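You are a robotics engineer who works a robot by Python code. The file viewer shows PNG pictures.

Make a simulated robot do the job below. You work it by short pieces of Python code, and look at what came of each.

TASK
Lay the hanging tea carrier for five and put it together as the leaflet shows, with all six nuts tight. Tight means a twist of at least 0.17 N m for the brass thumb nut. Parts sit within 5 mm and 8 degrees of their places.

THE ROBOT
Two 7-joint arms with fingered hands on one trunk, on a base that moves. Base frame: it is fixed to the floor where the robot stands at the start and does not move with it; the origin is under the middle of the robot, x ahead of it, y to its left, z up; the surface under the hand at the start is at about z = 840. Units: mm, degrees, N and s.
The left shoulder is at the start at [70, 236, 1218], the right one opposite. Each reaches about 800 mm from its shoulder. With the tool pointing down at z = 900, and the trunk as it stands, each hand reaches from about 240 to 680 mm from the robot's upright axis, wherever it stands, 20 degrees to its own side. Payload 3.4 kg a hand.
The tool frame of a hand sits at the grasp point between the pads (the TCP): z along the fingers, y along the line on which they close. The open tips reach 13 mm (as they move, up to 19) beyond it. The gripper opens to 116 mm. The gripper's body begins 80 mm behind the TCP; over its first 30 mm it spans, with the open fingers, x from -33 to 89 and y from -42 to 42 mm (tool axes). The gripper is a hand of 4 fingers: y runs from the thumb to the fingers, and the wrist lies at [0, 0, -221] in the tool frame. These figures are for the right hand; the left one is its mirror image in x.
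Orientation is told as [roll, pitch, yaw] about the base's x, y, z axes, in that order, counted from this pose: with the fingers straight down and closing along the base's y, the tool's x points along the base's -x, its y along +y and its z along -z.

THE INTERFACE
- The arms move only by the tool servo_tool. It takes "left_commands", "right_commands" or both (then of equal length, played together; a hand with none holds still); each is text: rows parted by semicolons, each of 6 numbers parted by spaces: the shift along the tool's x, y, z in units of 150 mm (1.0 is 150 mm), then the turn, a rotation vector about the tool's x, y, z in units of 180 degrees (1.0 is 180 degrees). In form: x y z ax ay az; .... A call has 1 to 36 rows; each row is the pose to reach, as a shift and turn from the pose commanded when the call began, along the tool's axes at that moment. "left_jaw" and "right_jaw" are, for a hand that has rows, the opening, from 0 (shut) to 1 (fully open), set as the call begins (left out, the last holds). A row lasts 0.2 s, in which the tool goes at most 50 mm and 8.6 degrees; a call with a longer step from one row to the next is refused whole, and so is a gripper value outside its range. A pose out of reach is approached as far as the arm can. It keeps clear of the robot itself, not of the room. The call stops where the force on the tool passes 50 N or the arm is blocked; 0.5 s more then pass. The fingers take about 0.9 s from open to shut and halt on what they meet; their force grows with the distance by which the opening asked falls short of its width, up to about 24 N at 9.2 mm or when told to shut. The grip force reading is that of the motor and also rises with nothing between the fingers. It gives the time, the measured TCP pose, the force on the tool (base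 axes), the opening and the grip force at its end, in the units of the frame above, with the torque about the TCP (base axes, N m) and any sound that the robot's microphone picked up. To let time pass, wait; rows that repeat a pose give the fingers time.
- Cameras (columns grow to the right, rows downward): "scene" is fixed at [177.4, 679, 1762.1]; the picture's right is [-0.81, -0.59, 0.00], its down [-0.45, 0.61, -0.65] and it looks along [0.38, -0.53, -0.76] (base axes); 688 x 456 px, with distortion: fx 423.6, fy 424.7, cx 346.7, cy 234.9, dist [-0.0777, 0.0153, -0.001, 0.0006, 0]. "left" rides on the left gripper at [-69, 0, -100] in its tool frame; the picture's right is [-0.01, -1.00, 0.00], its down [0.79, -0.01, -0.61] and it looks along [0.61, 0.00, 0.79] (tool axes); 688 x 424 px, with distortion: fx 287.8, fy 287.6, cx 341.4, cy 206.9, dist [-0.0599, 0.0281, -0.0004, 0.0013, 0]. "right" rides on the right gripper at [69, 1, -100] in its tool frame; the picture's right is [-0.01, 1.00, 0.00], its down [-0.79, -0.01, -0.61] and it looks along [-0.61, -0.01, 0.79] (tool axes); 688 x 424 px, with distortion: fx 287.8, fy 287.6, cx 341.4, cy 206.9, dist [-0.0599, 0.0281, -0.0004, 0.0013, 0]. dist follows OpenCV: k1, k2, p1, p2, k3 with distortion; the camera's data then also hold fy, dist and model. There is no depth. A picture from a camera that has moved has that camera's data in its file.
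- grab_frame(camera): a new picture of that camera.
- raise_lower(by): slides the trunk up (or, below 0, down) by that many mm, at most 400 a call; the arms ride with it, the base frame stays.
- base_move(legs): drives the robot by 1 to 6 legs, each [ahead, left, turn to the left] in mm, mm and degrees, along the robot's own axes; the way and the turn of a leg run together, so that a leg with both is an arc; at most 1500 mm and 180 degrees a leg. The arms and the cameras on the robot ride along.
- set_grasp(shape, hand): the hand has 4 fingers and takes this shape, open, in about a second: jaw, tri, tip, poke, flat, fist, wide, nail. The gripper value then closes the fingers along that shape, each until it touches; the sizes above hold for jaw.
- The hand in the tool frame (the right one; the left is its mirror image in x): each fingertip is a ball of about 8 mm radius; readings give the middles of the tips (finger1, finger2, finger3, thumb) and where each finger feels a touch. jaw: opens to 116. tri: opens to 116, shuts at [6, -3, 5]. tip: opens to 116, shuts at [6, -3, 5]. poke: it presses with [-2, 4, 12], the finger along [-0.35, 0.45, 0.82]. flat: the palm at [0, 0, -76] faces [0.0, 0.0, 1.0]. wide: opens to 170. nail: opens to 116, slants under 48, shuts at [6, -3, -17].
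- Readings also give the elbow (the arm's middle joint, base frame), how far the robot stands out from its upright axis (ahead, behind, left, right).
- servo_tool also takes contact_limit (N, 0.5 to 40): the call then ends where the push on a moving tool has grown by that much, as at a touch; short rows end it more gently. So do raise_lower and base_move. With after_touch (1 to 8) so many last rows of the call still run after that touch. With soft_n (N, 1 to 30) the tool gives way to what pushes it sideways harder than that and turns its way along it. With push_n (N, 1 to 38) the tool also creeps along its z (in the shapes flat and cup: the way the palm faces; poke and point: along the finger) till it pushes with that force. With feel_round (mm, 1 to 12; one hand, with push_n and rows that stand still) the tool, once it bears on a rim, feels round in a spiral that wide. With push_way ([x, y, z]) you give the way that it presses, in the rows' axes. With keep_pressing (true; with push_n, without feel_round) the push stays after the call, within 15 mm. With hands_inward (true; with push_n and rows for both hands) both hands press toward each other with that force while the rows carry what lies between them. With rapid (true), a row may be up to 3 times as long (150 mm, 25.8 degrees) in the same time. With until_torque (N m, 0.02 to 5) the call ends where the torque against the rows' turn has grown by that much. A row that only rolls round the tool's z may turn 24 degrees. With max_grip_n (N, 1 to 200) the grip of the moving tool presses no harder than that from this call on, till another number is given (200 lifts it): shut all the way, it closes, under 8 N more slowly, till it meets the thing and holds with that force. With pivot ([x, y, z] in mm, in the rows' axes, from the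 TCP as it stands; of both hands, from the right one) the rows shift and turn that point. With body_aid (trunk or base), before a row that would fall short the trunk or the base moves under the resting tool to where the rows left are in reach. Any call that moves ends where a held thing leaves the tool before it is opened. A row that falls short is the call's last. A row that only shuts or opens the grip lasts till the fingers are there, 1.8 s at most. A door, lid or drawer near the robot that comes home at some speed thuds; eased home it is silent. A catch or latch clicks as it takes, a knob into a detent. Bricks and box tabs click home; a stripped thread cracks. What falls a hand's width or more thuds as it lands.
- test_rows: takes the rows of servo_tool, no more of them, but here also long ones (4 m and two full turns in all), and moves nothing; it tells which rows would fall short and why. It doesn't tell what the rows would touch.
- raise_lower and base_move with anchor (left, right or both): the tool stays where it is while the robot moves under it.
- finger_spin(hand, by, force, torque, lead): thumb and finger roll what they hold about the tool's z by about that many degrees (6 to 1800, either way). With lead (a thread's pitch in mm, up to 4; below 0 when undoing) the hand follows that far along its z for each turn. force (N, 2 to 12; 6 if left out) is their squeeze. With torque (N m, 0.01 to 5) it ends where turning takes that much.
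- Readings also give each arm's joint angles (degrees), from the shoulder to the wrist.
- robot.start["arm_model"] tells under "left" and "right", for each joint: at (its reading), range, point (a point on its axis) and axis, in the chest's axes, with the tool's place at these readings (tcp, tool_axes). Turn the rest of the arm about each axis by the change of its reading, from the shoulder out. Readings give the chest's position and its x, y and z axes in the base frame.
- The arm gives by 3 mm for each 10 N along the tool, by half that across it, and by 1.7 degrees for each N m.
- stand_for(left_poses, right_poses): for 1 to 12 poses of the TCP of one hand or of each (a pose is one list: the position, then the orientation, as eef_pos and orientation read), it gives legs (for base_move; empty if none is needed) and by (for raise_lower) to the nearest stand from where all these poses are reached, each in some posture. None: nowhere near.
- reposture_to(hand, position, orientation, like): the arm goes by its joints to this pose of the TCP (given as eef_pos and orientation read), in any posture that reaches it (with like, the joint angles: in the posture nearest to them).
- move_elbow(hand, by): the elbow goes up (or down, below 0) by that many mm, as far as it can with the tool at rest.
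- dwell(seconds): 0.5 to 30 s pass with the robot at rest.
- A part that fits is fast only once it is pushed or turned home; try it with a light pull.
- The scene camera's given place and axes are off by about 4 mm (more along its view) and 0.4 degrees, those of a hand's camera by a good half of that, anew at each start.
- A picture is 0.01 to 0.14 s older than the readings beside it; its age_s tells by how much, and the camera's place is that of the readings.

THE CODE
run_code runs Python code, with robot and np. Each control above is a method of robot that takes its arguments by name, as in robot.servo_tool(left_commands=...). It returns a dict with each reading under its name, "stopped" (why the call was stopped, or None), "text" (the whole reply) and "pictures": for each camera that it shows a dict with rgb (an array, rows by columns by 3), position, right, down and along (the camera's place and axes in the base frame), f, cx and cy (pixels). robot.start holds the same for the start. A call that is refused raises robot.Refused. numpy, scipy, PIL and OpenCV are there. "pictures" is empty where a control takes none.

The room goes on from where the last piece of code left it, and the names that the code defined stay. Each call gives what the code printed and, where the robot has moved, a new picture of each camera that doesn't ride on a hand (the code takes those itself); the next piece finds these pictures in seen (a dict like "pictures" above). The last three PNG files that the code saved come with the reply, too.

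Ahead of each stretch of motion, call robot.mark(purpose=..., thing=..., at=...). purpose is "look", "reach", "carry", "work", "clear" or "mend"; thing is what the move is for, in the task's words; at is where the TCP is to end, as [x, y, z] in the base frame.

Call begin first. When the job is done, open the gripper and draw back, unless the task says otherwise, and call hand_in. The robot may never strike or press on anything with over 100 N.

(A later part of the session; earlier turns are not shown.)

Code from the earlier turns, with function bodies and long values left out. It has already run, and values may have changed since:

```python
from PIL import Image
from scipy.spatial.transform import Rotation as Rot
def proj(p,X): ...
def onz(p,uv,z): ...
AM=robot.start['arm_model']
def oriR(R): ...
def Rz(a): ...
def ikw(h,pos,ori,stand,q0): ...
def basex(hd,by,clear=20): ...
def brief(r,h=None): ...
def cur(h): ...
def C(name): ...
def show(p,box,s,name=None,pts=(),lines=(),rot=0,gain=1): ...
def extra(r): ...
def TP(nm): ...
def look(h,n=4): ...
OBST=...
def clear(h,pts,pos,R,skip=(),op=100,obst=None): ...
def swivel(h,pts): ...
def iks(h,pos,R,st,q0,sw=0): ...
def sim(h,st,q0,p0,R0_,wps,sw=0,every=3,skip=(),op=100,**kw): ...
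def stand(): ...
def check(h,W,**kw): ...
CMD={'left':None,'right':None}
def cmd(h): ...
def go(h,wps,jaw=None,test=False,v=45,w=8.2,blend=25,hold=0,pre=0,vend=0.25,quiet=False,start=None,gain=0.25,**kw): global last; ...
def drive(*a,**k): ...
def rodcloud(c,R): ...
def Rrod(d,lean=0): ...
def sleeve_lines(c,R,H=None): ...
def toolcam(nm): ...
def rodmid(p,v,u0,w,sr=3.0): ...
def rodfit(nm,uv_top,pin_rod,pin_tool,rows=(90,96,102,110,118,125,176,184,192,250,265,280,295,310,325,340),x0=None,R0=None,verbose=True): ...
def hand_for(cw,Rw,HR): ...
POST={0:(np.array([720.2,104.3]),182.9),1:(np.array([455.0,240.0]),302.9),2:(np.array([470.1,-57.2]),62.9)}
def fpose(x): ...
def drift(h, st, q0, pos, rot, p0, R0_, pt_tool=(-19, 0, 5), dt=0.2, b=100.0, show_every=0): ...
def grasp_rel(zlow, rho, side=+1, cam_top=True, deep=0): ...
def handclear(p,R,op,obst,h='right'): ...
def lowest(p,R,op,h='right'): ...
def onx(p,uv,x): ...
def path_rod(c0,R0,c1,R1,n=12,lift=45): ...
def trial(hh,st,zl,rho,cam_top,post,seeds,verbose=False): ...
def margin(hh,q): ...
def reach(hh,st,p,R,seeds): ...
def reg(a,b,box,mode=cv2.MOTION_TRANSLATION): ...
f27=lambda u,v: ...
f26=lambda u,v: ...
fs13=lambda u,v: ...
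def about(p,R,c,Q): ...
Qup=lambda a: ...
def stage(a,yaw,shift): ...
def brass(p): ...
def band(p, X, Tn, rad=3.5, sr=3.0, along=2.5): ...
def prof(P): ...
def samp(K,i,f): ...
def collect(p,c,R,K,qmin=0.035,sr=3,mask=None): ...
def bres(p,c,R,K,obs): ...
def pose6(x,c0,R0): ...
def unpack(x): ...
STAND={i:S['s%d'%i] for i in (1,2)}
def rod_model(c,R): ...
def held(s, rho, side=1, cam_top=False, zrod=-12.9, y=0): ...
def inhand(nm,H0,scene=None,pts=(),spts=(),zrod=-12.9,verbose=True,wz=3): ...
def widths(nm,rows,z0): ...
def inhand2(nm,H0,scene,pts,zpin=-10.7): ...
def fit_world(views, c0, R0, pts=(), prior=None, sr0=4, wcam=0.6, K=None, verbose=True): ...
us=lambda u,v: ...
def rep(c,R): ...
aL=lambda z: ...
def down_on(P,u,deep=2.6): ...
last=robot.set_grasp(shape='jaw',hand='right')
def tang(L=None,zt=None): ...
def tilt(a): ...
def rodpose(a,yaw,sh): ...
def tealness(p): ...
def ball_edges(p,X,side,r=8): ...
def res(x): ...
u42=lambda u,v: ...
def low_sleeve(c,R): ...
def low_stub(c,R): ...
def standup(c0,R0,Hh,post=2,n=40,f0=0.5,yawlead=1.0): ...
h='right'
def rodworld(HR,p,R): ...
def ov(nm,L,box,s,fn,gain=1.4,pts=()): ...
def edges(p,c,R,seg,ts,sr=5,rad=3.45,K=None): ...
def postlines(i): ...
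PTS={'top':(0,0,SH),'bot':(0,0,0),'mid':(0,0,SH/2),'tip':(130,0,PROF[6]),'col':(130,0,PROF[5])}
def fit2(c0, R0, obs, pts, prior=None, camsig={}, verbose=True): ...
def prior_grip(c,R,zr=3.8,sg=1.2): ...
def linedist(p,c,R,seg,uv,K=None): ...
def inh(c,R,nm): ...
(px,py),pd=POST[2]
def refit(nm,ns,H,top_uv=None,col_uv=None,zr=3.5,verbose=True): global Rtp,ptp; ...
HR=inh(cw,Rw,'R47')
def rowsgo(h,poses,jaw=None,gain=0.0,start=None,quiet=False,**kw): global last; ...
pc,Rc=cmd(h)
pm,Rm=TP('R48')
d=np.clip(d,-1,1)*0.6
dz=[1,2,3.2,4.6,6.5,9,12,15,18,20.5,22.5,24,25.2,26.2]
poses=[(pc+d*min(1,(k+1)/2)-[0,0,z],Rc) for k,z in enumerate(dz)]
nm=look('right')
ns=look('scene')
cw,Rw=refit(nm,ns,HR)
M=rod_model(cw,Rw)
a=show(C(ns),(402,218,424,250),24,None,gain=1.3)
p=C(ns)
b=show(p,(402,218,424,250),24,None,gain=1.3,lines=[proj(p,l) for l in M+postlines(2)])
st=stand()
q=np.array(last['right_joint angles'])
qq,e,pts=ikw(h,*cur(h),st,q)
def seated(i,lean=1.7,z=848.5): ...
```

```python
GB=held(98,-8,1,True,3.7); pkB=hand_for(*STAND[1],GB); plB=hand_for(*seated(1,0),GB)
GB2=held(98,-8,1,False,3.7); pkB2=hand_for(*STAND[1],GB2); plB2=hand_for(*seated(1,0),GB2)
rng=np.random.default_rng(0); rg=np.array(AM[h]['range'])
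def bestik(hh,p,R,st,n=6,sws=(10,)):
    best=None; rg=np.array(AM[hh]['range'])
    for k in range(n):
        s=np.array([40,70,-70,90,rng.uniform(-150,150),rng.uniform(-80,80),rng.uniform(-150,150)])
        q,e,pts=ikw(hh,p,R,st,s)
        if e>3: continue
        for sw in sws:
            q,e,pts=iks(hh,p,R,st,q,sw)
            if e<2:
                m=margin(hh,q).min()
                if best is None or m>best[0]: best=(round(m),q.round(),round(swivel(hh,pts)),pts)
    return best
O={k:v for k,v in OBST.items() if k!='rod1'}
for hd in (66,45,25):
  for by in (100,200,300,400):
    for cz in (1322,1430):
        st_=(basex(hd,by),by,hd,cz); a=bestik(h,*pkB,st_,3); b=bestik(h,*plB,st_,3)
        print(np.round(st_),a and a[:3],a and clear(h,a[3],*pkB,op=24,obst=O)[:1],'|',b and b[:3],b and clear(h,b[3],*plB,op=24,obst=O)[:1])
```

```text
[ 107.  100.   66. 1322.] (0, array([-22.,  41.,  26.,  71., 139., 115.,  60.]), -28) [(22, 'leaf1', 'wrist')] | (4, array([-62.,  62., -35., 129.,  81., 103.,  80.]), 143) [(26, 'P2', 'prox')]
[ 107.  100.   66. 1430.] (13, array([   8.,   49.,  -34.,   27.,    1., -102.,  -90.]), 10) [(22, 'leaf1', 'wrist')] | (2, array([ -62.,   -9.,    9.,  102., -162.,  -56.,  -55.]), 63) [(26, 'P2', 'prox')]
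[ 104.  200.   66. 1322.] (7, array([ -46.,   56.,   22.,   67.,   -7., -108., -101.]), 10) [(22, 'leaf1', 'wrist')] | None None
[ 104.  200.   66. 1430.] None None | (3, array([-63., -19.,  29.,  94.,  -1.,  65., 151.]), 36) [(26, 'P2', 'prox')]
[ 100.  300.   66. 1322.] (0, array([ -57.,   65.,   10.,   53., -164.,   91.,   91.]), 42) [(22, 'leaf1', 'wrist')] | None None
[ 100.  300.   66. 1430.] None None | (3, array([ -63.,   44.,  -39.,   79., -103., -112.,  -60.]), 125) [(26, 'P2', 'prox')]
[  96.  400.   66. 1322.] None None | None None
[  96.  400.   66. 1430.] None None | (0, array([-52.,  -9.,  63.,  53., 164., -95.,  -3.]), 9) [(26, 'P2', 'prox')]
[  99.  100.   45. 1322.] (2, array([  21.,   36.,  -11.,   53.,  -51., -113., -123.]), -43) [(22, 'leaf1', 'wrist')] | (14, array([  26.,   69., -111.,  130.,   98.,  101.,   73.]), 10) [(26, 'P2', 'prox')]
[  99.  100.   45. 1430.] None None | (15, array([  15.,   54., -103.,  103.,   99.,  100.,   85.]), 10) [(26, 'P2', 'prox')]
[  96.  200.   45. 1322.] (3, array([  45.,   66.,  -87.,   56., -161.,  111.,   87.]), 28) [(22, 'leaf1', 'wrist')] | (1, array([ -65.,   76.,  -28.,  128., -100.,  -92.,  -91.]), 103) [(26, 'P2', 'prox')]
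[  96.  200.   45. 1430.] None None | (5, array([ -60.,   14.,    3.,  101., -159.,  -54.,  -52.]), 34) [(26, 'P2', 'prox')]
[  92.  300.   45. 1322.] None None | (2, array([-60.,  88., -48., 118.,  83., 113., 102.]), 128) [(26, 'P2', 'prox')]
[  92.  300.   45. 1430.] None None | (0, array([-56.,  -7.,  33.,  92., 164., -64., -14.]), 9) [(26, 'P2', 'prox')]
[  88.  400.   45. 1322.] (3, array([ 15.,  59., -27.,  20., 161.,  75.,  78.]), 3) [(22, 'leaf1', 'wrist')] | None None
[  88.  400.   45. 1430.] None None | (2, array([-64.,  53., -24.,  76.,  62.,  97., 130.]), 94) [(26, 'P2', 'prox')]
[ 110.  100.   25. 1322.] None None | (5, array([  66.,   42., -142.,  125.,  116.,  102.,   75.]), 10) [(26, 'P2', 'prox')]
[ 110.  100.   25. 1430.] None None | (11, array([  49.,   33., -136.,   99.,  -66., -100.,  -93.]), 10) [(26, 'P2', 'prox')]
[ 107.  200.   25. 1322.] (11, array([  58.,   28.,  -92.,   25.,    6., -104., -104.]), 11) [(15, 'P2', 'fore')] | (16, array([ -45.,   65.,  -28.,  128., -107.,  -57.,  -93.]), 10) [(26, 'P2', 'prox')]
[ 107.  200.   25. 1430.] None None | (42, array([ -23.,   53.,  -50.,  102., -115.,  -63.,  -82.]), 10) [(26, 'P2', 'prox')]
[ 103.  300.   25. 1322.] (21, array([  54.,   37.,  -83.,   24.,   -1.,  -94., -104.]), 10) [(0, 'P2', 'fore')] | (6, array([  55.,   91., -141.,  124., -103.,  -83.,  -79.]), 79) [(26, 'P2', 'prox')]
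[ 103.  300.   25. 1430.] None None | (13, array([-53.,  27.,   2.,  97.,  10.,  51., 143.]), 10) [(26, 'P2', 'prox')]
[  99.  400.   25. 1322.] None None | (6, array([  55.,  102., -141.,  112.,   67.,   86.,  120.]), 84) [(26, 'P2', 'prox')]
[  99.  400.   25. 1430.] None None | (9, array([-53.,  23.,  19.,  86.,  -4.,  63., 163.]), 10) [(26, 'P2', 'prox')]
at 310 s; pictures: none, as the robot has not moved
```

```python
def heldL(s,rho,side,cam_top,zrod=3.7): return held(s,rho,side,not cam_top,zrod)   # left camera sits at -x
import itertools,time
t0=time.time()
GL=heldL(98,-8,1,True); pkL=hand_for(*STAND[1],GL); plL=hand_for(*seated(1,0),GL)
for hd in (-60,-40,-20):
  for by in (-300,-200,-100,0,100):
    for cz in (1250,1400):
        st_=(basex(hd,by),by,hd,cz); a=bestik('left',*pkL,st_,3); b=bestik('left',*plL,st_,3) if a else None
        if a: print(np.round(st_),a and a[:3],a and clear('left',a[3],*pkL,op=24,obst=O)[:2],'|',b and b[:3],b and clear('left',b[3],*plL,op=24,obst=O)[:1])
print(time.time()-t0)
```

```text
[ 117. -200.  -60. 1250.] (13, array([ 116.,  128., -134.,   67.,    6.,   80.,  107.]), 10) [(-14, 'P2', 'fore'), (22, 'leaf1', 'wrist')] | None None
[ 113. -100.  -60. 1250.] (8, array([ 117.,  123., -139.,   79.,   12.,   64.,  101.]), 10) [(22, 'leaf1', 'wrist'), (28, 'leaf1s', 'wrist')] | None None
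[ 113. -100.  -60. 1400.] (31, array([-14.,  53.,  -8.,  36.,   9.,  84.,  92.]), 10) [(22, 'leaf1', 'wrist'), (28, 'leaf1s', 'wrist')] | None None
[ 110.    0.  -60. 1250.] (5, array([ 101.,  101., -142.,   84., -134.,  -59., -100.]), 30) [(22, 'leaf1', 'wrist'), (28, 'leaf1s', 'wrist')] | None None
[ 110.    0.  -60. 1400.] (42, array([ -2.,  55., -25.,  44.,  19.,  70.,  87.]), 10) [(22, 'leaf1', 'wrist'), (28, 'leaf1s', 'wrist')] | (3, array([-52.,   7., -10., 110.,  93., 112., -11.]), -116) [(26, 'P2', 'prox')]
[ 106.  100.  -60. 1250.] (54, array([-12.,  76., -15.,  81.,  37.,  43.,  83.]), 11) [(22, 'leaf1', 'wrist'), (28, 'leaf1s', 'wrist')] | (5, array([ -43.,   -0.,  -18.,  136., -109., -110.,  131.]), -112) [(26, 'P2', 'prox')]
[ 106.  100.  -60. 1400.] (14, array([  21.,   51.,  -52.,   38., -150.,  -64.,  -97.]), 10) [(22, 'leaf1', 'wrist'), (28, 'leaf1s', 'wrist')] | (1, array([-35.,   1., -14., 103.,  85., 114., -22.]), -110) [(26, 'P2', 'prox')]
[ 115. -300.  -40. 1250.] (26, array([-16.,  72.,  -3.,  48.,   6.,  89., 110.]), 10) [(-14, 'P2', 'fore'), (22, 'leaf1', 'wrist')] | None None
[ 111. -200.  -40. 1250.] (44, array([-12.,  74., -11.,  65.,  11.,  71., 105.]), 10) [(12, 'P2', 'fore'), (22, 'leaf1', 'wrist')] | None None
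[ 107. -100.  -40. 1250.] (57, array([ 20.,  74., -45.,  71.,  19.,  58.,  99.]), 10) [(22, 'leaf1', 'wrist'), (28, 'leaf1s', 'wrist')] | None None
[ 103.    0.  -40. 1250.] (66, array([ 48.,  65., -74.,  70.,  28.,  49.,  93.]), 9) [(22, 'leaf1', 'wrist'), (28, 'leaf1s', 'wrist')] | (0, array([-38.,  25., -28., 138.,  83., 115., -49.]), -89) [(26, 'P2', 'prox')]
[ 100.  100.  -40. 1250.] (57, array([ 63.,  50., -89.,  59.,  37.,  44.,  88.]), 9) [(22, 'leaf1', 'wrist'), (28, 'leaf1s', 'wrist')] | (6, array([ -21.,    6.,  -34.,  124., -108., -109.,  122.]), -100) [(26, 'P2', 'prox')]
[ 126. -300.  -20. 1250.] (28, array([ 55.,  55., -77.,  36.,  10.,  87., 110.]), 10) [(-23, 'P2', 'fore'), (22, 'leaf1', 'wrist')] | (2, array([  72.,  118., -145.,  139.,  124.,  103.,    4.]), 49) [(26, 'P2', 'prox')]
[ 122. -200.  -20. 1250.] (45, array([ 60.,  53., -85.,  51.,  16.,  70., 105.]), 10) [(13, 'P2', 'fore'), (22, 'leaf1', 'wrist')] | (0, array([ -64.,   66.,   -6.,  144.,  -65., -115.,  161.]), 0) [(26, 'P2', 'prox')]
[ 119. -100.  -20. 1250.] (50, array([ 66.,  44., -93.,  52.,  23.,  60., 101.]), 10) [(22, 'leaf1', 'wrist'), (28, 'leaf1s', 'wrist')] | (3, array([-30.,  44., -36., 140.,  96., 112., -44.]), -64) [(26, 'P2', 'prox')]
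[ 115.    0.  -20. 1250.] (41, array([ 69.,  28., -97.,  43.,  28.,  55.,  99.]), 9) [(22, 'leaf1', 'wrist'), (28, 'leaf1s', 'wrist')] | (0, array([  -9.,   26.,  -52.,  128.,  -93., -115.,  123.]), -78) [(26, 'P2', 'prox')]
10.014256477355957
at 310 s; pictures: none, as the robot has not moved
```

```python
stA=stand()
for st_ in [stA,(110,-281,58,1322),(100,-281,50,1322),(100,-230,50,1322)]:
    b=bestik('left',*plL,st_,8,(0,20)); print(st_,b and b[:3],b and b[3][[1,3,5]].round().tolist())
    for ct in (True,False):
        G=held(45,5,-1,ct,3.7); a=bestik('right',*hand_for(*STAND[2],G),st_,8); c=bestik('right',*hand_for(*seated(0,0),G),st_,8)
        print('    right',ct,a and a[:3],a and clear('right',a[3],*hand_for(*STAND[2],G),op=24,skip=('rod1','rod2'))[:2],c and c[:3],c and clear('right',c[3],*hand_for(*seated(0,0),G),op=24,skip=('rod1','rod2'))[:2])
for st_ in [(100,0,-40,1322),(100,-50,-35,1322),(100,0,-50,1322),(100,-50,-45,1322),(108,-80,-30,1322)]:
    a=bestik('left',*pkL,st_,8,(0,20)); print(st_,round(basex(st_[2],st_[1])),a and a[:3],a and a[3][[1,3,5]].round().tolist(),a and clear('left',a[3],*pkL,op=24,obst=O))
```

```text
(117.5, -281.4, 66.6, 1321.8) (13, array([  61.,  -10., -116.,   62.,  138.,   64.,   -6.]), 0) [[-71.0, -124.0, 1322.0], [85.0, 56.0, 1184.0], [341.0, 5.0, 1027.0]]
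    right True None None (60, array([ 18.,  67., -55.,  84.,  41.,  35.,  69.]), 10) [(22, 'g2', 'prox'), (45, 'g4', 'dist')]
    right False None None (60, array([  18.,   67.,  -55.,   84.,   41.,   35., -111.]), 10) [(22, 'g2', 'prox'), (45, 'g4', 'dist')]
(110, -281, 58, 1322) (23, array([  62.,    0., -114.,   71.,  140.,   70.,   -9.]), 0) [[-53.0, -97.0, 1322.0], [95.0, 90.0, 1185.0], [341.0, 5.0, 1027.0]]
    right True None None (67, array([ 43.,  57., -80.,  75.,  40.,  35.,  73.]), 9) [(22, 'g2', 'prox'), (45, 'g4', 'dist')]
    right False None None (64, array([  45.,   57.,  -82.,   75.,   42.,   36., -108.]), 10) [(22, 'g2', 'prox'), (45, 'g4', 'dist')]
(100, -281, 50, 1322) (24, array([  62.,    9., -112.,   78.,  140.,   75.,  -10.]), 0) [[-35.0, -76.0, 1322.0], [106.0, 116.0, 1185.0], [341.0, 5.0, 1027.0]]
    right True None None (55, array([ 55.,  44., -92.,  63.,  38.,  38.,  80.]), 9) [(22, 'g2', 'prox'), (45, 'g4', 'dist')]
    right False None None (55, array([  55.,   44.,  -92.,   63.,   38.,   38., -100.]), 9) [(22, 'g2', 'prox'), (45, 'g4', 'dist')]
(100, -230, 50, 1322) (20, array([  63.,    3., -116.,   80.,  144.,   83.,  -12.]), 0) [[-35.0, -25.0, 1322.0], [126.0, 151.0, 1186.0], [341.0, 5.0, 1027.0]]
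    right True None None (62, array([ 48.,  53., -85.,  72.,  33.,  38.,  80.]), 9) [(22, 'g2', 'prox'), (45, 'g4', 'dist')]
    right False None None (60, array([  50.,   53.,  -87.,   72.,   35.,   38., -101.]), 10) [(22, 'g2', 'prox'), (45, 'g4', 'dist')]
(100, 0, -40, 1322) 103 (49, array([ 52.,  54., -90.,  51.,  38.,  61.,  86.]), 19) [[305.0, 135.0, 1322.0], [547.0, 200.0, 1210.0], [759.0, 81.0, 1025.0]] [(22, 'leaf1', 'wrist'), (28, 'leaf1s', 'wrist'), (58, 'rod2', 'dist')]
(100, -50, -35, 1322) 106 (44, array([ 54.,  51., -92.,  46.,  34.,  65.,  90.]), 20) [[292.0, 103.0, 1322.0], [532.0, 173.0, 1207.0], [759.0, 81.0, 1025.0]] [(22, 'leaf1', 'wrist'), (28, 'leaf1s', 'wrist'), (58, 'rod2', 'dist')]
(100, 0, -50, 1322) 104 (59, array([  8.,  61., -30.,  61.,  13.,  56.,  94.]), 0) [[325.0, 98.0, 1322.0], [533.0, 212.0, 1183.0], [759.0, 81.0, 1025.0]] [(22, 'leaf1', 'wrist'), (28, 'leaf1s', 'wrist'), (58, 'rod2', 'dist')]
(100, -50, -45, 1322) 105 (54, array([ 14.,  60., -36.,  58.,  11.,  61.,  97.]), 1) [[316.0, 67.0, 1322.0], [521.0, 187.0, 1184.0], [759.0, 81.0, 1025.0]] [(22, 'leaf1', 'wrist'), (28, 'leaf1s', 'wrist'), (58, 'rod2', 'dist')]
(108, -80, -30, 1322) 110 (41, array([ 45.,  46., -68.,  43.,  11.,  65.,  99.]), 0) [[286.0, 89.0, 1322.0], [511.0, 163.0, 1182.0], [759.0, 81.0, 1025.0]] [(22, 'leaf1', 'wrist'), (28, 'leaf1s', 'wrist'), (45, 'P2', 'fore')]
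at 310 s; pictures: none, as the robot has not moved
```

```python
GA=held(45,3,-1,False,3.7); pkA=hand_for(*STAND[2],GA); plA=hand_for(*seated(0,0),GA)
def ik1(hh,p,R,st,q0,sw=10):
    q,e,pts=iks(hh,p,R,st,np.array(q0,float),sw); return (round(margin(hh,q).min()) if e<2 else None),q.round(),pts
for cz in (1250,1200):
  for hd in (66,58,50):
    for by in (-281,-330,-380):
        st_=(basex(hd,by),by,hd,cz)
        b=ik1('left',*plL,st_,[62,0,-114,71,140,70,-9]); a=ik1('right',*pkA,st_,[10,70,-50,40,-60,40,-60]); c=ik1('right',*plA,st_,[45,57,-82,75,42,36,-108])
        a2=bestik('right',*pkA,st_,4)
        print(np.round(st_),'L',b[:2],clear('left',b[2],*plL,op=20,obst=O)[:1],'Rpick',a2 and a2[:2],a2 and clear('right',a2[3],*pkA,op=24,skip=('rod1','rod2'))[:2],'Rplace',c[0],clear('right',c[2],*plA,op=24,skip=('rod1','rod2'))[:2])
```

```text
[ 122. -281.   66. 1250.] L (12, array([  76.,   -6., -117.,   79.,  152.,   70.,  -10.])) [(26, 'P2', 'prox')] Rpick (25, array([-41.,  66.,  24.,  49.,  -0.,  83., -71.])) [(20, 'leaf2', 'wrist'), (23, 'leaf2s', 'wrist')] Rplace 46 [(22, 'g2', 'prox'), (44, 'g4', 'dist')]
[ 123. -330.   66. 1250.] L (16, array([  75.,   -2., -115.,   74.,  148.,   62.,   -8.])) [(26, 'P2', 'prox')] Rpick (28, array([-38.,  68.,  19.,  55.,   2.,  75., -72.])) [(20, 'leaf2', 'wrist'), (23, 'leaf2s', 'wrist')] Rplace 51 [(22, 'g2', 'prox'), (44, 'g4', 'dist')]
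[ 125. -380.   66. 1250.] L (20, array([  74.,   -0., -113.,   67.,  144.,   54.,   -3.])) [(26, 'P2', 'prox')] Rpick (36, array([-30.,  70.,   9.,  58.,   5.,  69., -73.])) [(20, 'leaf2', 'wrist'), (23, 'leaf2s', 'wrist')] Rplace 52 [(22, 'g2', 'prox'), (44, 'g4', 'dist')]
[ 116. -281.   58. 1250.] L (11, array([  77.,    3., -117.,   87.,  153.,   76.,  -12.])) [(26, 'P2', 'prox')] Rpick (34, array([ -9.,  71., -10.,  46.,   2.,  81., -71.])) [(20, 'leaf2', 'wrist'), (23, 'leaf2s', 'wrist')] Rplace 53 [(22, 'g2', 'prox'), (44, 'g4', 'dist')]
[ 118. -330.   58. 1250.] L (15, array([  76.,    8., -115.,   83.,  149.,   68.,  -10.])) [(26, 'P2', 'prox')] Rpick (41, array([  1.,  72., -22.,  50.,   5.,  74., -72.])) [(20, 'leaf2', 'wrist'), (23, 'leaf2s', 'wrist')] Rplace 57 [(22, 'g2', 'prox'), (44, 'g4', 'dist')]
[ 120. -380.   58. 1250.] L (18, array([  75.,   11., -113.,   77.,  146.,   60.,   -6.])) [(26, 'P2', 'prox')] Rpick (47, array([ 15.,  71., -37.,  52.,   7.,  68., -73.])) [(20, 'leaf2', 'wrist'), (23, 'leaf2s', 'wrist')] Rplace 50 [(22, 'g2', 'prox'), (44, 'g4', 'dist')]
[ 114. -281.   50. 1250.] L (11, array([  77.,   13., -117.,   95.,  153.,   82.,  -13.])) [(26, 'P2', 'prox')] Rpick (35, array([ 31.,  67., -52.,  39.,   4.,  80., -71.])) [(20, 'leaf2', 'wrist'), (23, 'leaf2s', 'wrist')] Rplace 52 [(22, 'g2', 'prox'), (44, 'g4', 'dist')]
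[ 116. -330.   50. 1250.] L (15, array([  76.,   18., -115.,   91.,  149.,   74.,  -11.])) [(26, 'P2', 'prox')] Rpick (41, array([ 39.,  65., -60.,  43.,   6.,  74., -71.])) [(20, 'leaf2', 'wrist'), (23, 'leaf2s', 'wrist')] Rplace 47 [(22, 'g2', 'prox'), (44, 'g4', 'dist')]
[ 118. -380.   50. 1250.] L (18, array([  75.,   23., -112.,   87.,  146.,   66.,   -8.])) [(26, 'P2', 'prox')] Rpick (41, array([ 48.,  62., -71.,  43.,   9.,  69., -72.])) [(20, 'leaf2', 'wrist'), (23, 'leaf2s', 'wrist')] Rplace 48 [(22, 'g2', 'prox'), (44, 'g4', 'dist')]
[ 122. -281.   66. 1200.] L (7, array([  81.,   -3., -113.,   87.,  157.,   70.,  -16.])) [(26, 'P2', 'prox')] Rpick (10, array([ 120.,  114., -137.,   59.,    1.,   79.,  -67.])) [(20, 'leaf2', 'wrist'), (23, 'leaf2s', 'wrist')] Rplace 39 [(22, 'g2', 'prox'), (44, 'g4', 'dist')]
[ 123. -330.   66. 1200.] L (10, array([  81.,    1., -112.,   82.,  154.,   62.,  -13.])) [(26, 'P2', 'prox')] Rpick (9, array([-57.,  68.,  39.,  64.,   3.,  71., -67.])) [(20, 'leaf2', 'wrist'), (23, 'leaf2s', 'wrist')] Rplace 46 [(22, 'g2', 'prox'), (44, 'g4', 'dist')]
[ 125. -380.   66. 1200.] L (13, array([  80.,    3., -110.,   75.,  151.,   54.,  -10.])) [(26, 'P2', 'prox')] Rpick (2, array([ 118.,  103., -145.,   67.,   16.,   66.,  -74.])) [(20, 'leaf2', 'wrist'), (23, 'leaf2s', 'wrist')] Rplace 50 [(22, 'g2', 'prox'), (44, 'g4', 'dist')]
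[ 116. -281.   58. 1200.] L (6, array([  82.,    6., -113.,   94.,  158.,   76.,  -17.])) [(26, 'P2', 'prox')] Rpick (6, array([  98.,   91., -141.,   57.,   31.,   80.,  -79.])) [(21, 'leaf2', 'wrist'), (23, 'leaf2s', 'wrist')] Rplace 46 [(22, 'g2', 'prox'), (44, 'g4', 'dist')]
[ 118. -330.   58. 1200.] L (9, array([  82.,   11., -112.,   90.,  155.,   68.,  -15.])) [(26, 'P2', 'prox')] Rpick (46, array([-20.,  77.,   3.,  60.,   4.,  69., -67.])) [(20, 'leaf2', 'wrist'), (23, 'leaf2s', 'wrist')] Rplace 51 [(22, 'g2', 'prox'), (44, 'g4', 'dist')]
[ 120. -380.   58. 1200.] L (12, array([  81.,   14., -110.,   84.,  152.,   60.,  -12.])) [(26, 'P2', 'prox')] Rpick (52, array([  3.,  78., -23.,  62.,   8.,  63., -69.])) [(20, 'leaf2', 'wrist'), (23, 'leaf2s', 'wrist')] Rplace 48 [(22, 'g2', 'prox'), (44, 'g4', 'dist')]
[ 114. -281.   50. 1200.] L (7, array([  83.,   16., -114.,  101.,  157.,   82.,  -17.])) [(26, 'P2', 'prox')] Rpick (40, array([ 25.,  76., -44.,  52.,   4.,  75., -66.])) [(20, 'leaf2', 'wrist'), (23, 'leaf2s', 'wrist')] Rplace 47 [(22, 'g2', 'prox'), (44, 'g4', 'dist')]
[ 116. -330.   50. 1200.] L (9, array([  82.,   21., -112.,   98.,  155.,   74.,  -16.])) [(26, 'P2', 'prox')] Rpick (0, array([ 20.,  66., -22.,  54., 164., -70., 123.])) [(20, 'leaf2', 'wrist'), (23, 'leaf2s', 'wrist')] Rplace 46 [(22, 'g2', 'prox'), (44, 'g4', 'dist')]
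[ 118. -380.   50. 1200.] L (12, array([  81.,   26., -110.,   93.,  152.,   65.,  -14.])) [(26, 'P2', 'prox')] Rpick (51, array([ 53.,  70., -74.,  54.,  10.,  64., -68.])) [(20, 'leaf2', 'wrist'), (23, 'leaf2s', 'wrist')] Rplace 45 [(22, 'g2', 'prox'), (44, 'g4', 'dist')]
at 310 s; pictures: none, as the robot has not moved
```

```python
def xf(P,s_from,s_to):
    # a pose that rides with the base from stand s_from to s_to
    Q=Rz(s_to[2]-s_from[2]); return Q@(np.array(P[0],float)-[s_from[0],s_from[1],s_from[3]])+[s_to[0],s_to[1],s_to[3]],Q@P[1]
def arc(s0,s1,n=12):
    th=np.radians(s1[2]-s0[2]); a=complex(s0[0],s0[1]); b=complex(s1[0],s1[1]); out=[]
    for t in np.linspace(0,1,n):
        z=a+(b-a)*((np.exp(1j*th*t)-1)/(np.exp(1j*th)-1) if abs(th)>1e-6 else t); out.append((z.real,z.imag,s0[2]+t*(s1[2]-s0[2]),s0[3]))
    return out
L1=(100,0,-40,1321.8); B2=(116,-380,54,1321.8)
preL=(np.array([690,10,1185.]),pkL[1]); preL_A=xf(preL,L1,stA)
parkR=(np.array([640,-330,1165.]),Rot.from_rotvec(np.radians(-20)*np.array([1,0,0])).as_matrix()@pkA[1]); parkR_A=xf(parkR,B2,stA)
print(preL_A[0].round(),oriR(preL_A[1]).round(),parkR_A[0].round(),oriR(parkR_A[1]).round(),parkR_A[1][:,2].round(2))
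p0,R0_=cur('right'); WR=[(p0-R0_[:,2]*50,R0_),parkR_A]
qR=sim('right',stA,np.array(last['right_joint angles']),p0,R0_,WR,sw=15,every=2,op=24)
qL=sim('left',stA,np.array(last['left_joint angles']),*cur('left'),[preL_A],sw=10,every=2,op=40)
for s in arc(stA,L1,9):
    o=[]
    for hh,P,q in (('left',preL_A,qL),('right',parkR_A,qR)):
        Pw=xf(P,stA,s); q_,e,pts=ikw(hh,*Pw,s,q); o.append((Pw[0].round().tolist(),clear(hh,pts,*Pw,op=30)[0]))
    print(np.round(s[:3]),round(basex(s[2],s[1])),o)
```

```text
[ -61.  281. 1185.] [ 98. -46. -71.] [ 618. -118. 1165.] [-59. -43. 176.] [-0.28  0.88 -0.38]
0 [ 512.   -8. 1012.] 66 [ 103.   94. -143.  116.  -16.   24.   18.] e 0.0 sw 20 [ 616. -415. 1300.] [(14, 'P2', 'dist'), (41, 'g1', 'dist')]
2 [ 539.  -43. 1044.] 74 [  95.  107. -127.  120.  -32.   33.   24.] e 0.0 sw 14 [ 587. -469. 1299.] [(62, 'P2', 'dist'), (79, 'rod2', 'wrist')]
4 [ 557.  -60. 1071.] 94 [  85.  113. -114.  123.  -30.   34.    9.] e 0.0 sw 15 [ 570. -492. 1318.] [(84, 'rod2', 'wrist'), (96, 'P2', 'dist')]
6 [ 575.  -77. 1099.] 124 [  81.  119. -108.  125.  -27.   36.   -7.] e 0.3 sw 15 [ 550. -512. 1330.] [(95, 'rod2', 'wrist'), (115, 'rod1', 'cam')]
8 [ 593.  -94. 1126.] 152 [  79.  125. -103.  125.  -23.   40.  -24.] e 0.3 sw 15 [ 531. -528. 1341.] [(86, 'rod2', 'cam'), (95, 'rod1', 'cam')]
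10 [ 610. -111. 1153.] 170 [  78.  129. -100.  124.  -18.   44.  -41.] e 0.3 sw 15 [ 514. -539. 1348.] [(68, 'rod2', 'cam'), (87, 'rod1', 'cam')]
12 [ 618. -118. 1165.] 176 [ 78. 131. -99. 123. -16.  46. -48.] e 0.1 sw 14 [ 507. -543. 1349.] [(64, 'rod2', 'cam'), (87, 'rod1', 'cam')]
0 [  14.  139. 1151.] -50 [ 147.   76. -139.  135.  104.  -84.   26.] e 0.0 sw 9 [-285.   38. 1382.] [(433, 'g3', 'dist'), (471, 'P2', 'prox')]
2 [   4.  158. 1155.] -48 [ 20. 103. -15. 135. 108. -71.  16.] e 0.0 sw 10 [-314.  -12. 1385.] [(450, 'g3', 'dist'), (494, 'P2', 'dist')]
4 [  -8.  181. 1161.] -47 [ 52. 110. -51. 133. 116. -57.   2.] e 0.0 sw 11 [-332.  -60. 1381.] [(474, 'g3', 'dist'), (514, 'g5', 'dist')]
6 [ -20.  204. 1166.] -48 [ 63. 114. -70. 128. 131. -46. -17.] e 0.1 sw 11 [-339.  -88. 1370.] [(496, 'g3', 'dist'), (536, 'g5', 'dist')]
8 [ -32.  227. 1172.] -51 [ 76. 115. -88. 122. 149. -42. -37.] e 0.0 sw 10 [-344. -100. 1345.] [(508, 'g3', 'dist'), (550, 'g5', 'dist')]
10 [ -44.  249. 1177.] -57 [  94.  115. -109.  115.  164.  -43.  -53.] e 0.0 sw 6 [-345. -103. 1306.] [(523, 'g3', 'dist'), (561, 'g5', 'dist')]
12 [ -56.  271. 1183.] -66 [ 127.  122. -136.  108.  164.  -48.  -54.] e 0.0 sw -9 [-329. -109. 1230.] [(539, 'g3', 'dist'), (574, 'g5', 'dist')]
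14 [ -61.  281. 1185.] -71 [ 136.  126. -143.  105.  164.  -51.  -55.] e 0.0 sw -15 [-317. -109. 1200.] [(546, 'g3', 'dist'), (580, 'g5', 'dist')]
[ 118. -281.   67.] 122 [([-61.0, 281.0, 1185.0], (550, 'g3', 'dist')), ([618.0, -118.0, 1165.0], (64, 'rod2', 'cam'))]
[  86. -255.   53.] 114 [([42.0, 333.0, 1185.0], (488, 'g3', 'dist')), ([611.0, -212.0, 1165.0], (129, 'rod2', 'prox'))]
[  62. -223.   40.] 113 [([155.0, 360.0, 1185.0], (421, 'g5', 'dist')), ([582.0, -301.0, 1165.0], (157, 'red', 'cam'))]
[  45. -185.   27.] 119 [([270.0, 360.0, 1185.0], (340, 'g5', 'dist')), ([534.0, -382.0, 1165.0], (153, 'yellow', 'prox'))]
[  38. -145.   13.] 134 [([383.0, 334.0, 1185.0], (269, 'g5', 'dist')), ([468.0, -449.0, 1165.0], (151, 'yellow', 'prox'))]
[  40. -104.   -0.] 147 [([486.0, 282.0, 1185.0], (204, 'P2', 'dist')), ([389.0, -499.0, 1165.0], (162, 'yellow', 'dist'))]
[ 52. -65. -13.] 125 [([575.0, 208.0, 1185.0], (133, 'P2', 'dist')), ([300.0, -530.0, 1165.0], (209, 'yellow', 'dist'))]
[ 72. -30. -27.] 110 [([644.0, 116.0, 1185.0], (87, 'P2', 'prox')), ([206.0, -539.0, 1165.0], (280, 'yellow', 'dist'))]
[100.   0. -40.] 103 [([690.0, 10.0, 1185.0], (104, 'P2', 'prox')), ([113.0, -526.0, 1165.0], (361, 'yellow', 'dist'))]
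at 310 s; pictures: none, as the robot has not moved
```

```python
robot.mark(purpose='clear',thing='carrier arm on its post',at=parkR_A[0].round().tolist())
check('right',WR)
r=go('right',WR,jaw=24,pre=2,v=30,blend=15,contact_limit=None) if False else go('right',WR,jaw=24,pre=2,v=30,blend=15)
nm=look('right'); ns=look('scene'); print(nm,ns)
cw,Rw=seated(2); M=rod_model(cw,Rw)
a=show(C(ns),(370,150,435,255),8,None,gain=1.3); p=C(ns); b=show(p,(370,150,435,255),8,None,gain=1.3,lines=[proj(p,l) for l in M+postlines(2)])
Image.fromarray(np.hstack([a,b])).save('b.png')
ov(nm,M,(0,0,688,424),2,'a.png',gain=1.1)
```

```text
t 314.0 stopped None base [117.5, -281.4, 66.6] chest z 1322.4
right [617.3, -117.2, 1163.9] [-58.9, -42.6, 175.9] F [1.1, 0.2, 0.2] T [0.01, 0.0, 0.01] w 24.5 g 0.0 q [74.6, 129.9, -97.1, 123.2, -12.7, 44.8, -51.3]
  err [-0.67  1.1  -1.1 ]
R50 S26
at 314 s; pictures: scene, b.png, a.png
```

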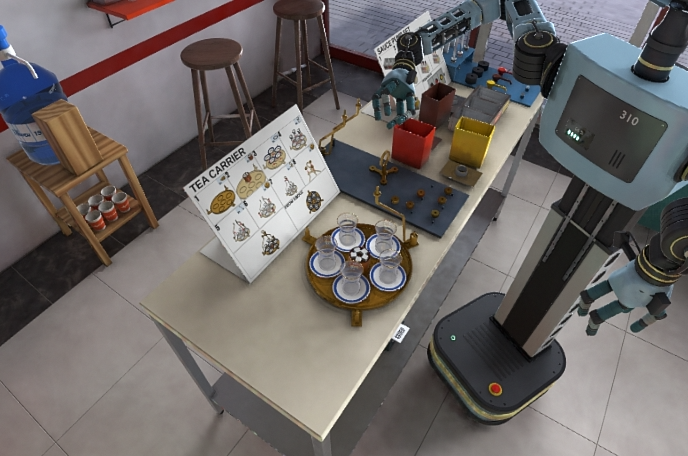

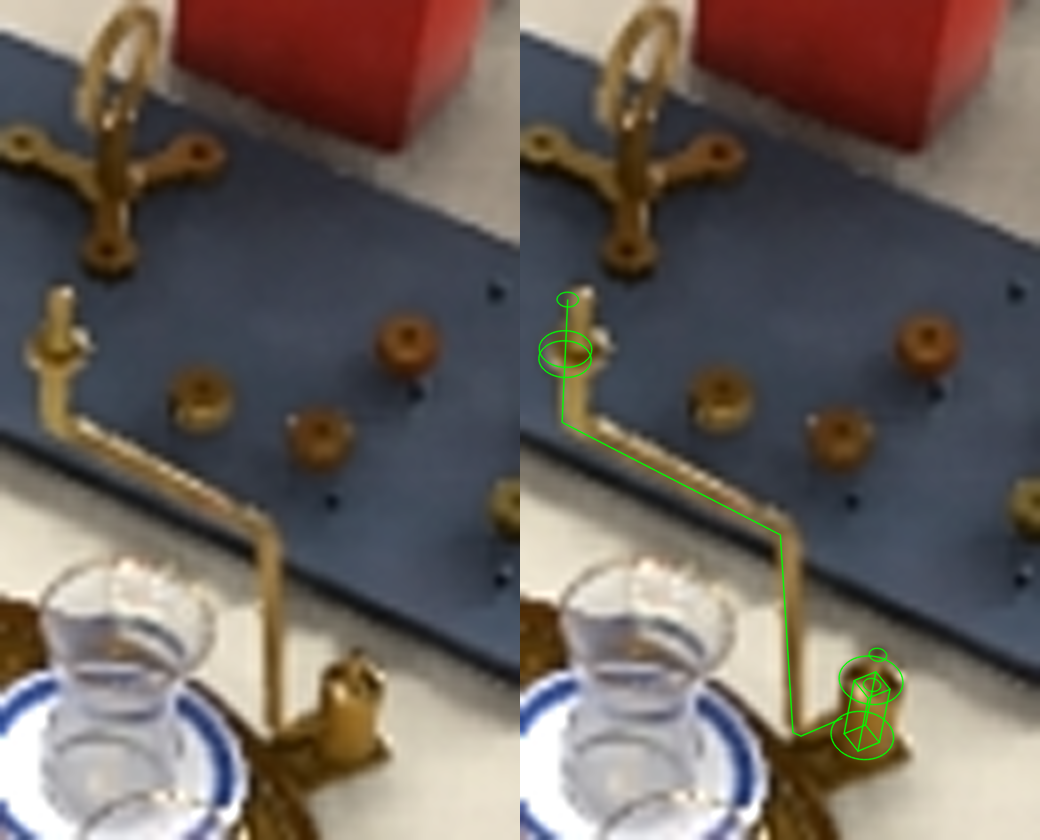

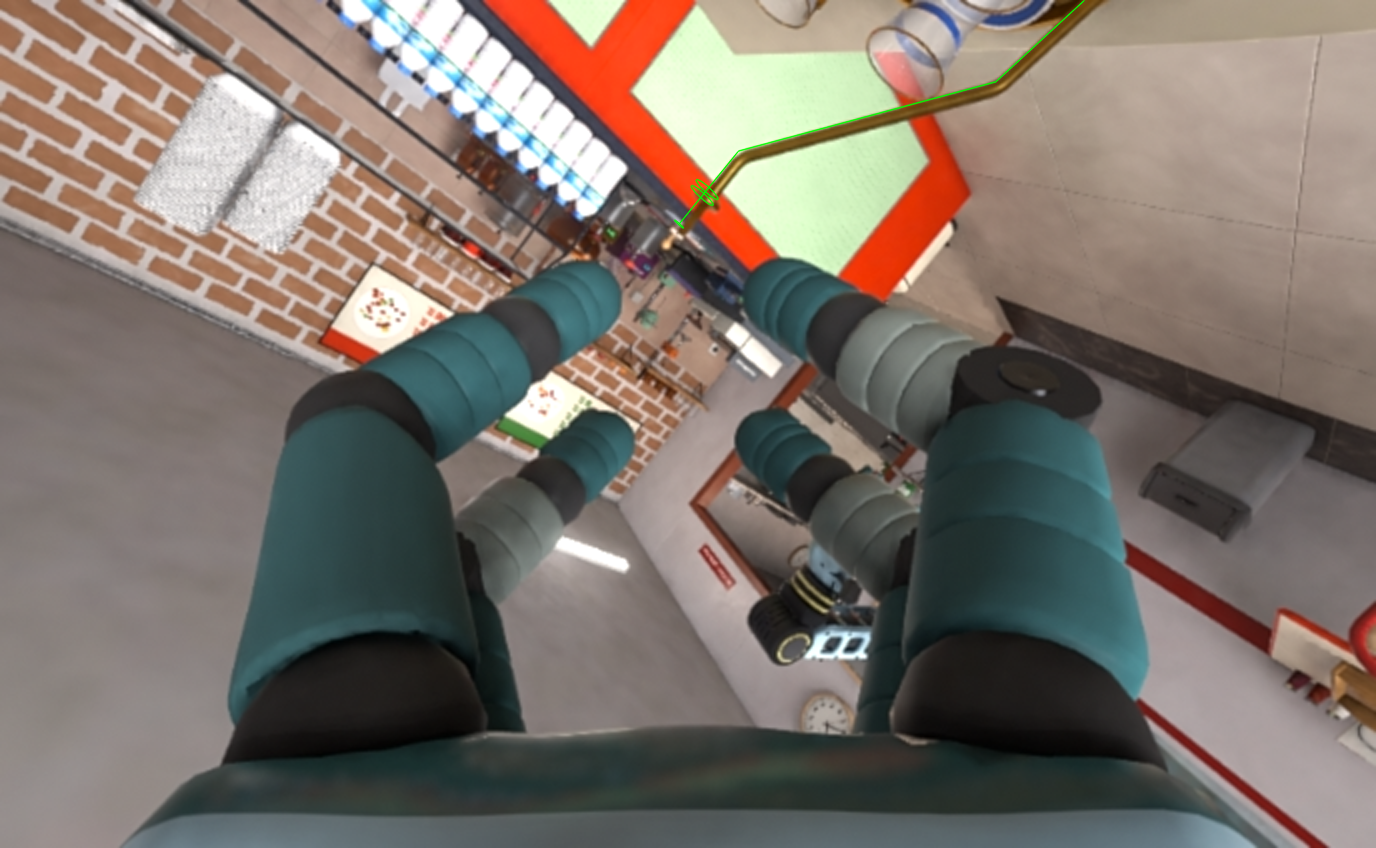

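```python
def fitrod(names,c0,R0,prior=None,pts=(),segs={2:np.linspace(0.12,0.9,10),3:np.linspace(0.08,0.92,12),4:[0.2,0.3,0.4,0.8,0.9]},sr0=6,camsig={},verbose=True):
    c,R=c0,R0
    for it in range(3):
        obs=[]
        for k in names:
            S=k[0]=='S'
            for sg,ts in segs.items():
                for e in edges(C(k),c,R,sg,ts,sr=((2.2 if S else sr0) if it==0 else (1.2 if S else 2.5)),rad=3.05 if sg==4 else 3.42):
                    if e[5]>12 and (0.75<e[4]<1.3 if S else 0.86<e[4]<1.14): obs.append((k,sg,(e[2]+e[3])/2,0.4 if S else 0.5))
        c,R=fit2(c,R,obs,list(pts),prior,camsig=camsig,verbose=verbose and it==2)
    if verbose: print({k:sum(o[0]==k for o in obs) for k in names},'tip',(c+R@PTS['tip']).round(1),'collar',(c+R@PTS['col']).round(1))
    return c,R
def onpost(i,sg=0.7): return lambda c,R:list(((c+R@[0,0,15])[:2]-POST[i][0])/sg)
RP={}
RP[2]=fitrod(['R50','S26'],*seated(2,0.8,850),prior=onpost(2))
OBST['P2']=rodcloud(*RP[2])
M=rod_model(*RP[2]); ov('S26',M,(370,175,435,255),10,'b.png',gain=1.3); ov('R50',M,(320,0,560,140),6,'a.png',gain=1.3)
stA=stand()
qL,e,pts=iks('left',*preL_A,stA,np.array([48,65,-74,90,28,49,93.]),15); print(qL.round(),e,pts.round(),oriR(preL_A[1]))
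```

```text
rms 0.27 bot [469.9 -58.1 849.4] +- [0.8 0.8 0.8] z_rod [-1.   1.9] dir 60.6 +- [0.6 1.1 1.8] cam [ 0.3  0.2 -0.  -0.  -0.   0. ]
{'R50': 19, 'S26': 13} tip [ 529.    64.2 1113.4] collar [ 529.4   63.4 1092.2]
[  95.  108. -123.  105.   23.   52.   95.] 0.007512580872827617 [[  -9. -150. 1323.]
 [ -71. -124. 1323.]
 [-152. -115. 1321.]
 [-340.  -71. 1302.]
 [-333.   18. 1255.]
 [-260.  188. 1162.]
 [-211.  211. 1168.]] [ 98.4  -45.66 -71.06]
at 314 s; pictures: b.png, a.png
```

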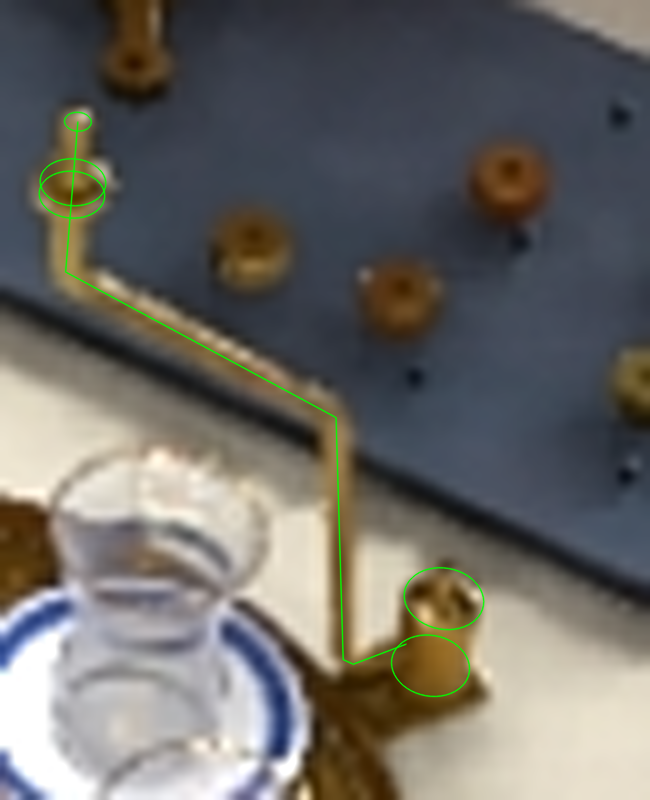

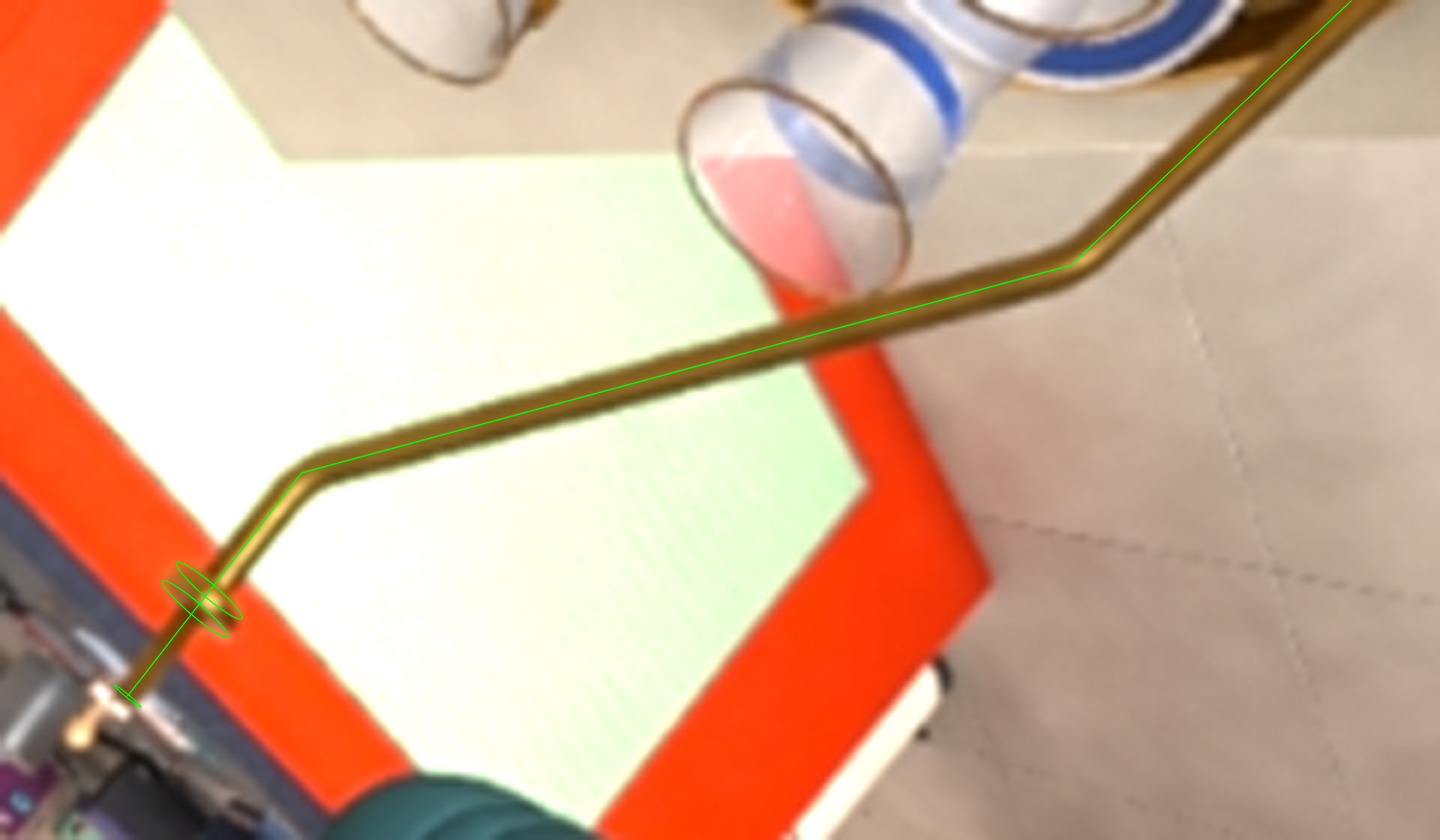

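```python
robot.mark(purpose='reach',thing='second carrier arm',at=pkL[0].round().tolist())
qL,e,pts=iks('left',*preL_A,stA,np.array([40,100,-65,105,23,52,95.]),8); print(qL.round(),e)
last=robot.reposture_to(hand='left',position=preL_A[0].tolist(),orientation=oriR(preL_A[1]).tolist(),like=qL.tolist()); brief(last,'left'); extra(last); CMD['left']=None
print(last['left_elbow'])
```

```text
[ 110.  111. -132.  105.   14.   50.  102.] 0.007068392253928202
t 317.2 stopped None base [117.5, -281.4, 66.6] chest z 1325.1
left [-59.9, 281.7, 1184.9] [98.3, -45.9, -71.0] F [0.3, 0.3, -0.7] T [0.02, 0.0, 0.0] w 62.8 g 0.1 q [105.8, 109.1, -130.6, 103.7, 17.6, 50.9, 99.6]
[-339.6, -79.0, 1289.7]
at 317 s; pictures: scene
```

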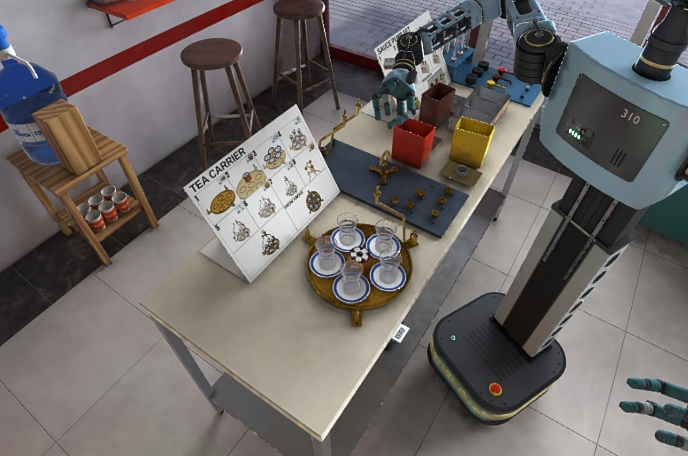

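```python
print([onz(C('S26'),np.array(u,float),0).round() for u in [(640,232),(687,255),(660,243)]])
qR=np.array(last['right_joint angles']); PR_=cur('right')
for s in arc(stand(),L1[:3]+(stand()[3],),6):
    Pw=xf(PR_,stand(),s); q_,e,pts=ikw('right',*Pw,s,qR); print(np.round(s[:3]),pts[3].round(),pts[5].round())
```

```text
[array([ -297., -1593.,     0.]), array([ -561., -1573.,     0.]), array([ -413., -1574.,     0.])]
[ 118. -281.   67.] [ 511. -540. 1364.] [ 680. -313. 1249.]
[  71. -236.   45.] [ 343. -620. 1364.] [ 583. -471. 1249.]
[  43. -177.   24.] [ 158. -634. 1364.] [ 435. -582. 1249.]
[  39. -112.    3.] [ -20. -579. 1364.] [ 257. -632. 1249.]
[ 59. -50. -19.] [-166. -464. 1364.] [  73. -613. 1249.]
[100.   0. -40.] [-260. -303. 1364.] [ -91. -530. 1249.]
at 317 s; pictures: none, as the robot has not moved
```

```python
drive(*L1[:3])
nl=look('left'); ns=look('scene'); print(nl,ns)
M=rod_model(*STAND[1])+rod_model(*STAND[2])
ov(nl,M,(0,0,688,424),2,'a.png',gain=1.1)
```

```text
leg [ 55.35 322.41] -106.6
t 322.2 stopped None base [101.4, -4.3, -40.0] chest z 1324.5
left [693.0, 3.8, 1185.4] [98.3, -45.7, -177.7] F [0.1, -0.2, -1.0] T [0.03, 0.01, 0.0] w 62.8 g 0.1 q [105.7, 109.2, -130.4, 103.8, 17.5, 50.9, 99.7]
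right [118.0, -529.0, 1164.2] [-58.9, -42.7, 69.3] F [0.2, 0.3, -0.5] T [0.02, -0.01, 0.0] w 24.5 g 0.0 q [74.2, 129.5, -97.5, 123.0, -12.2, 44.5, -52.2]
  >> cut short: leg 1
L61 S27
at 322 s; pictures: scene, a.png
```

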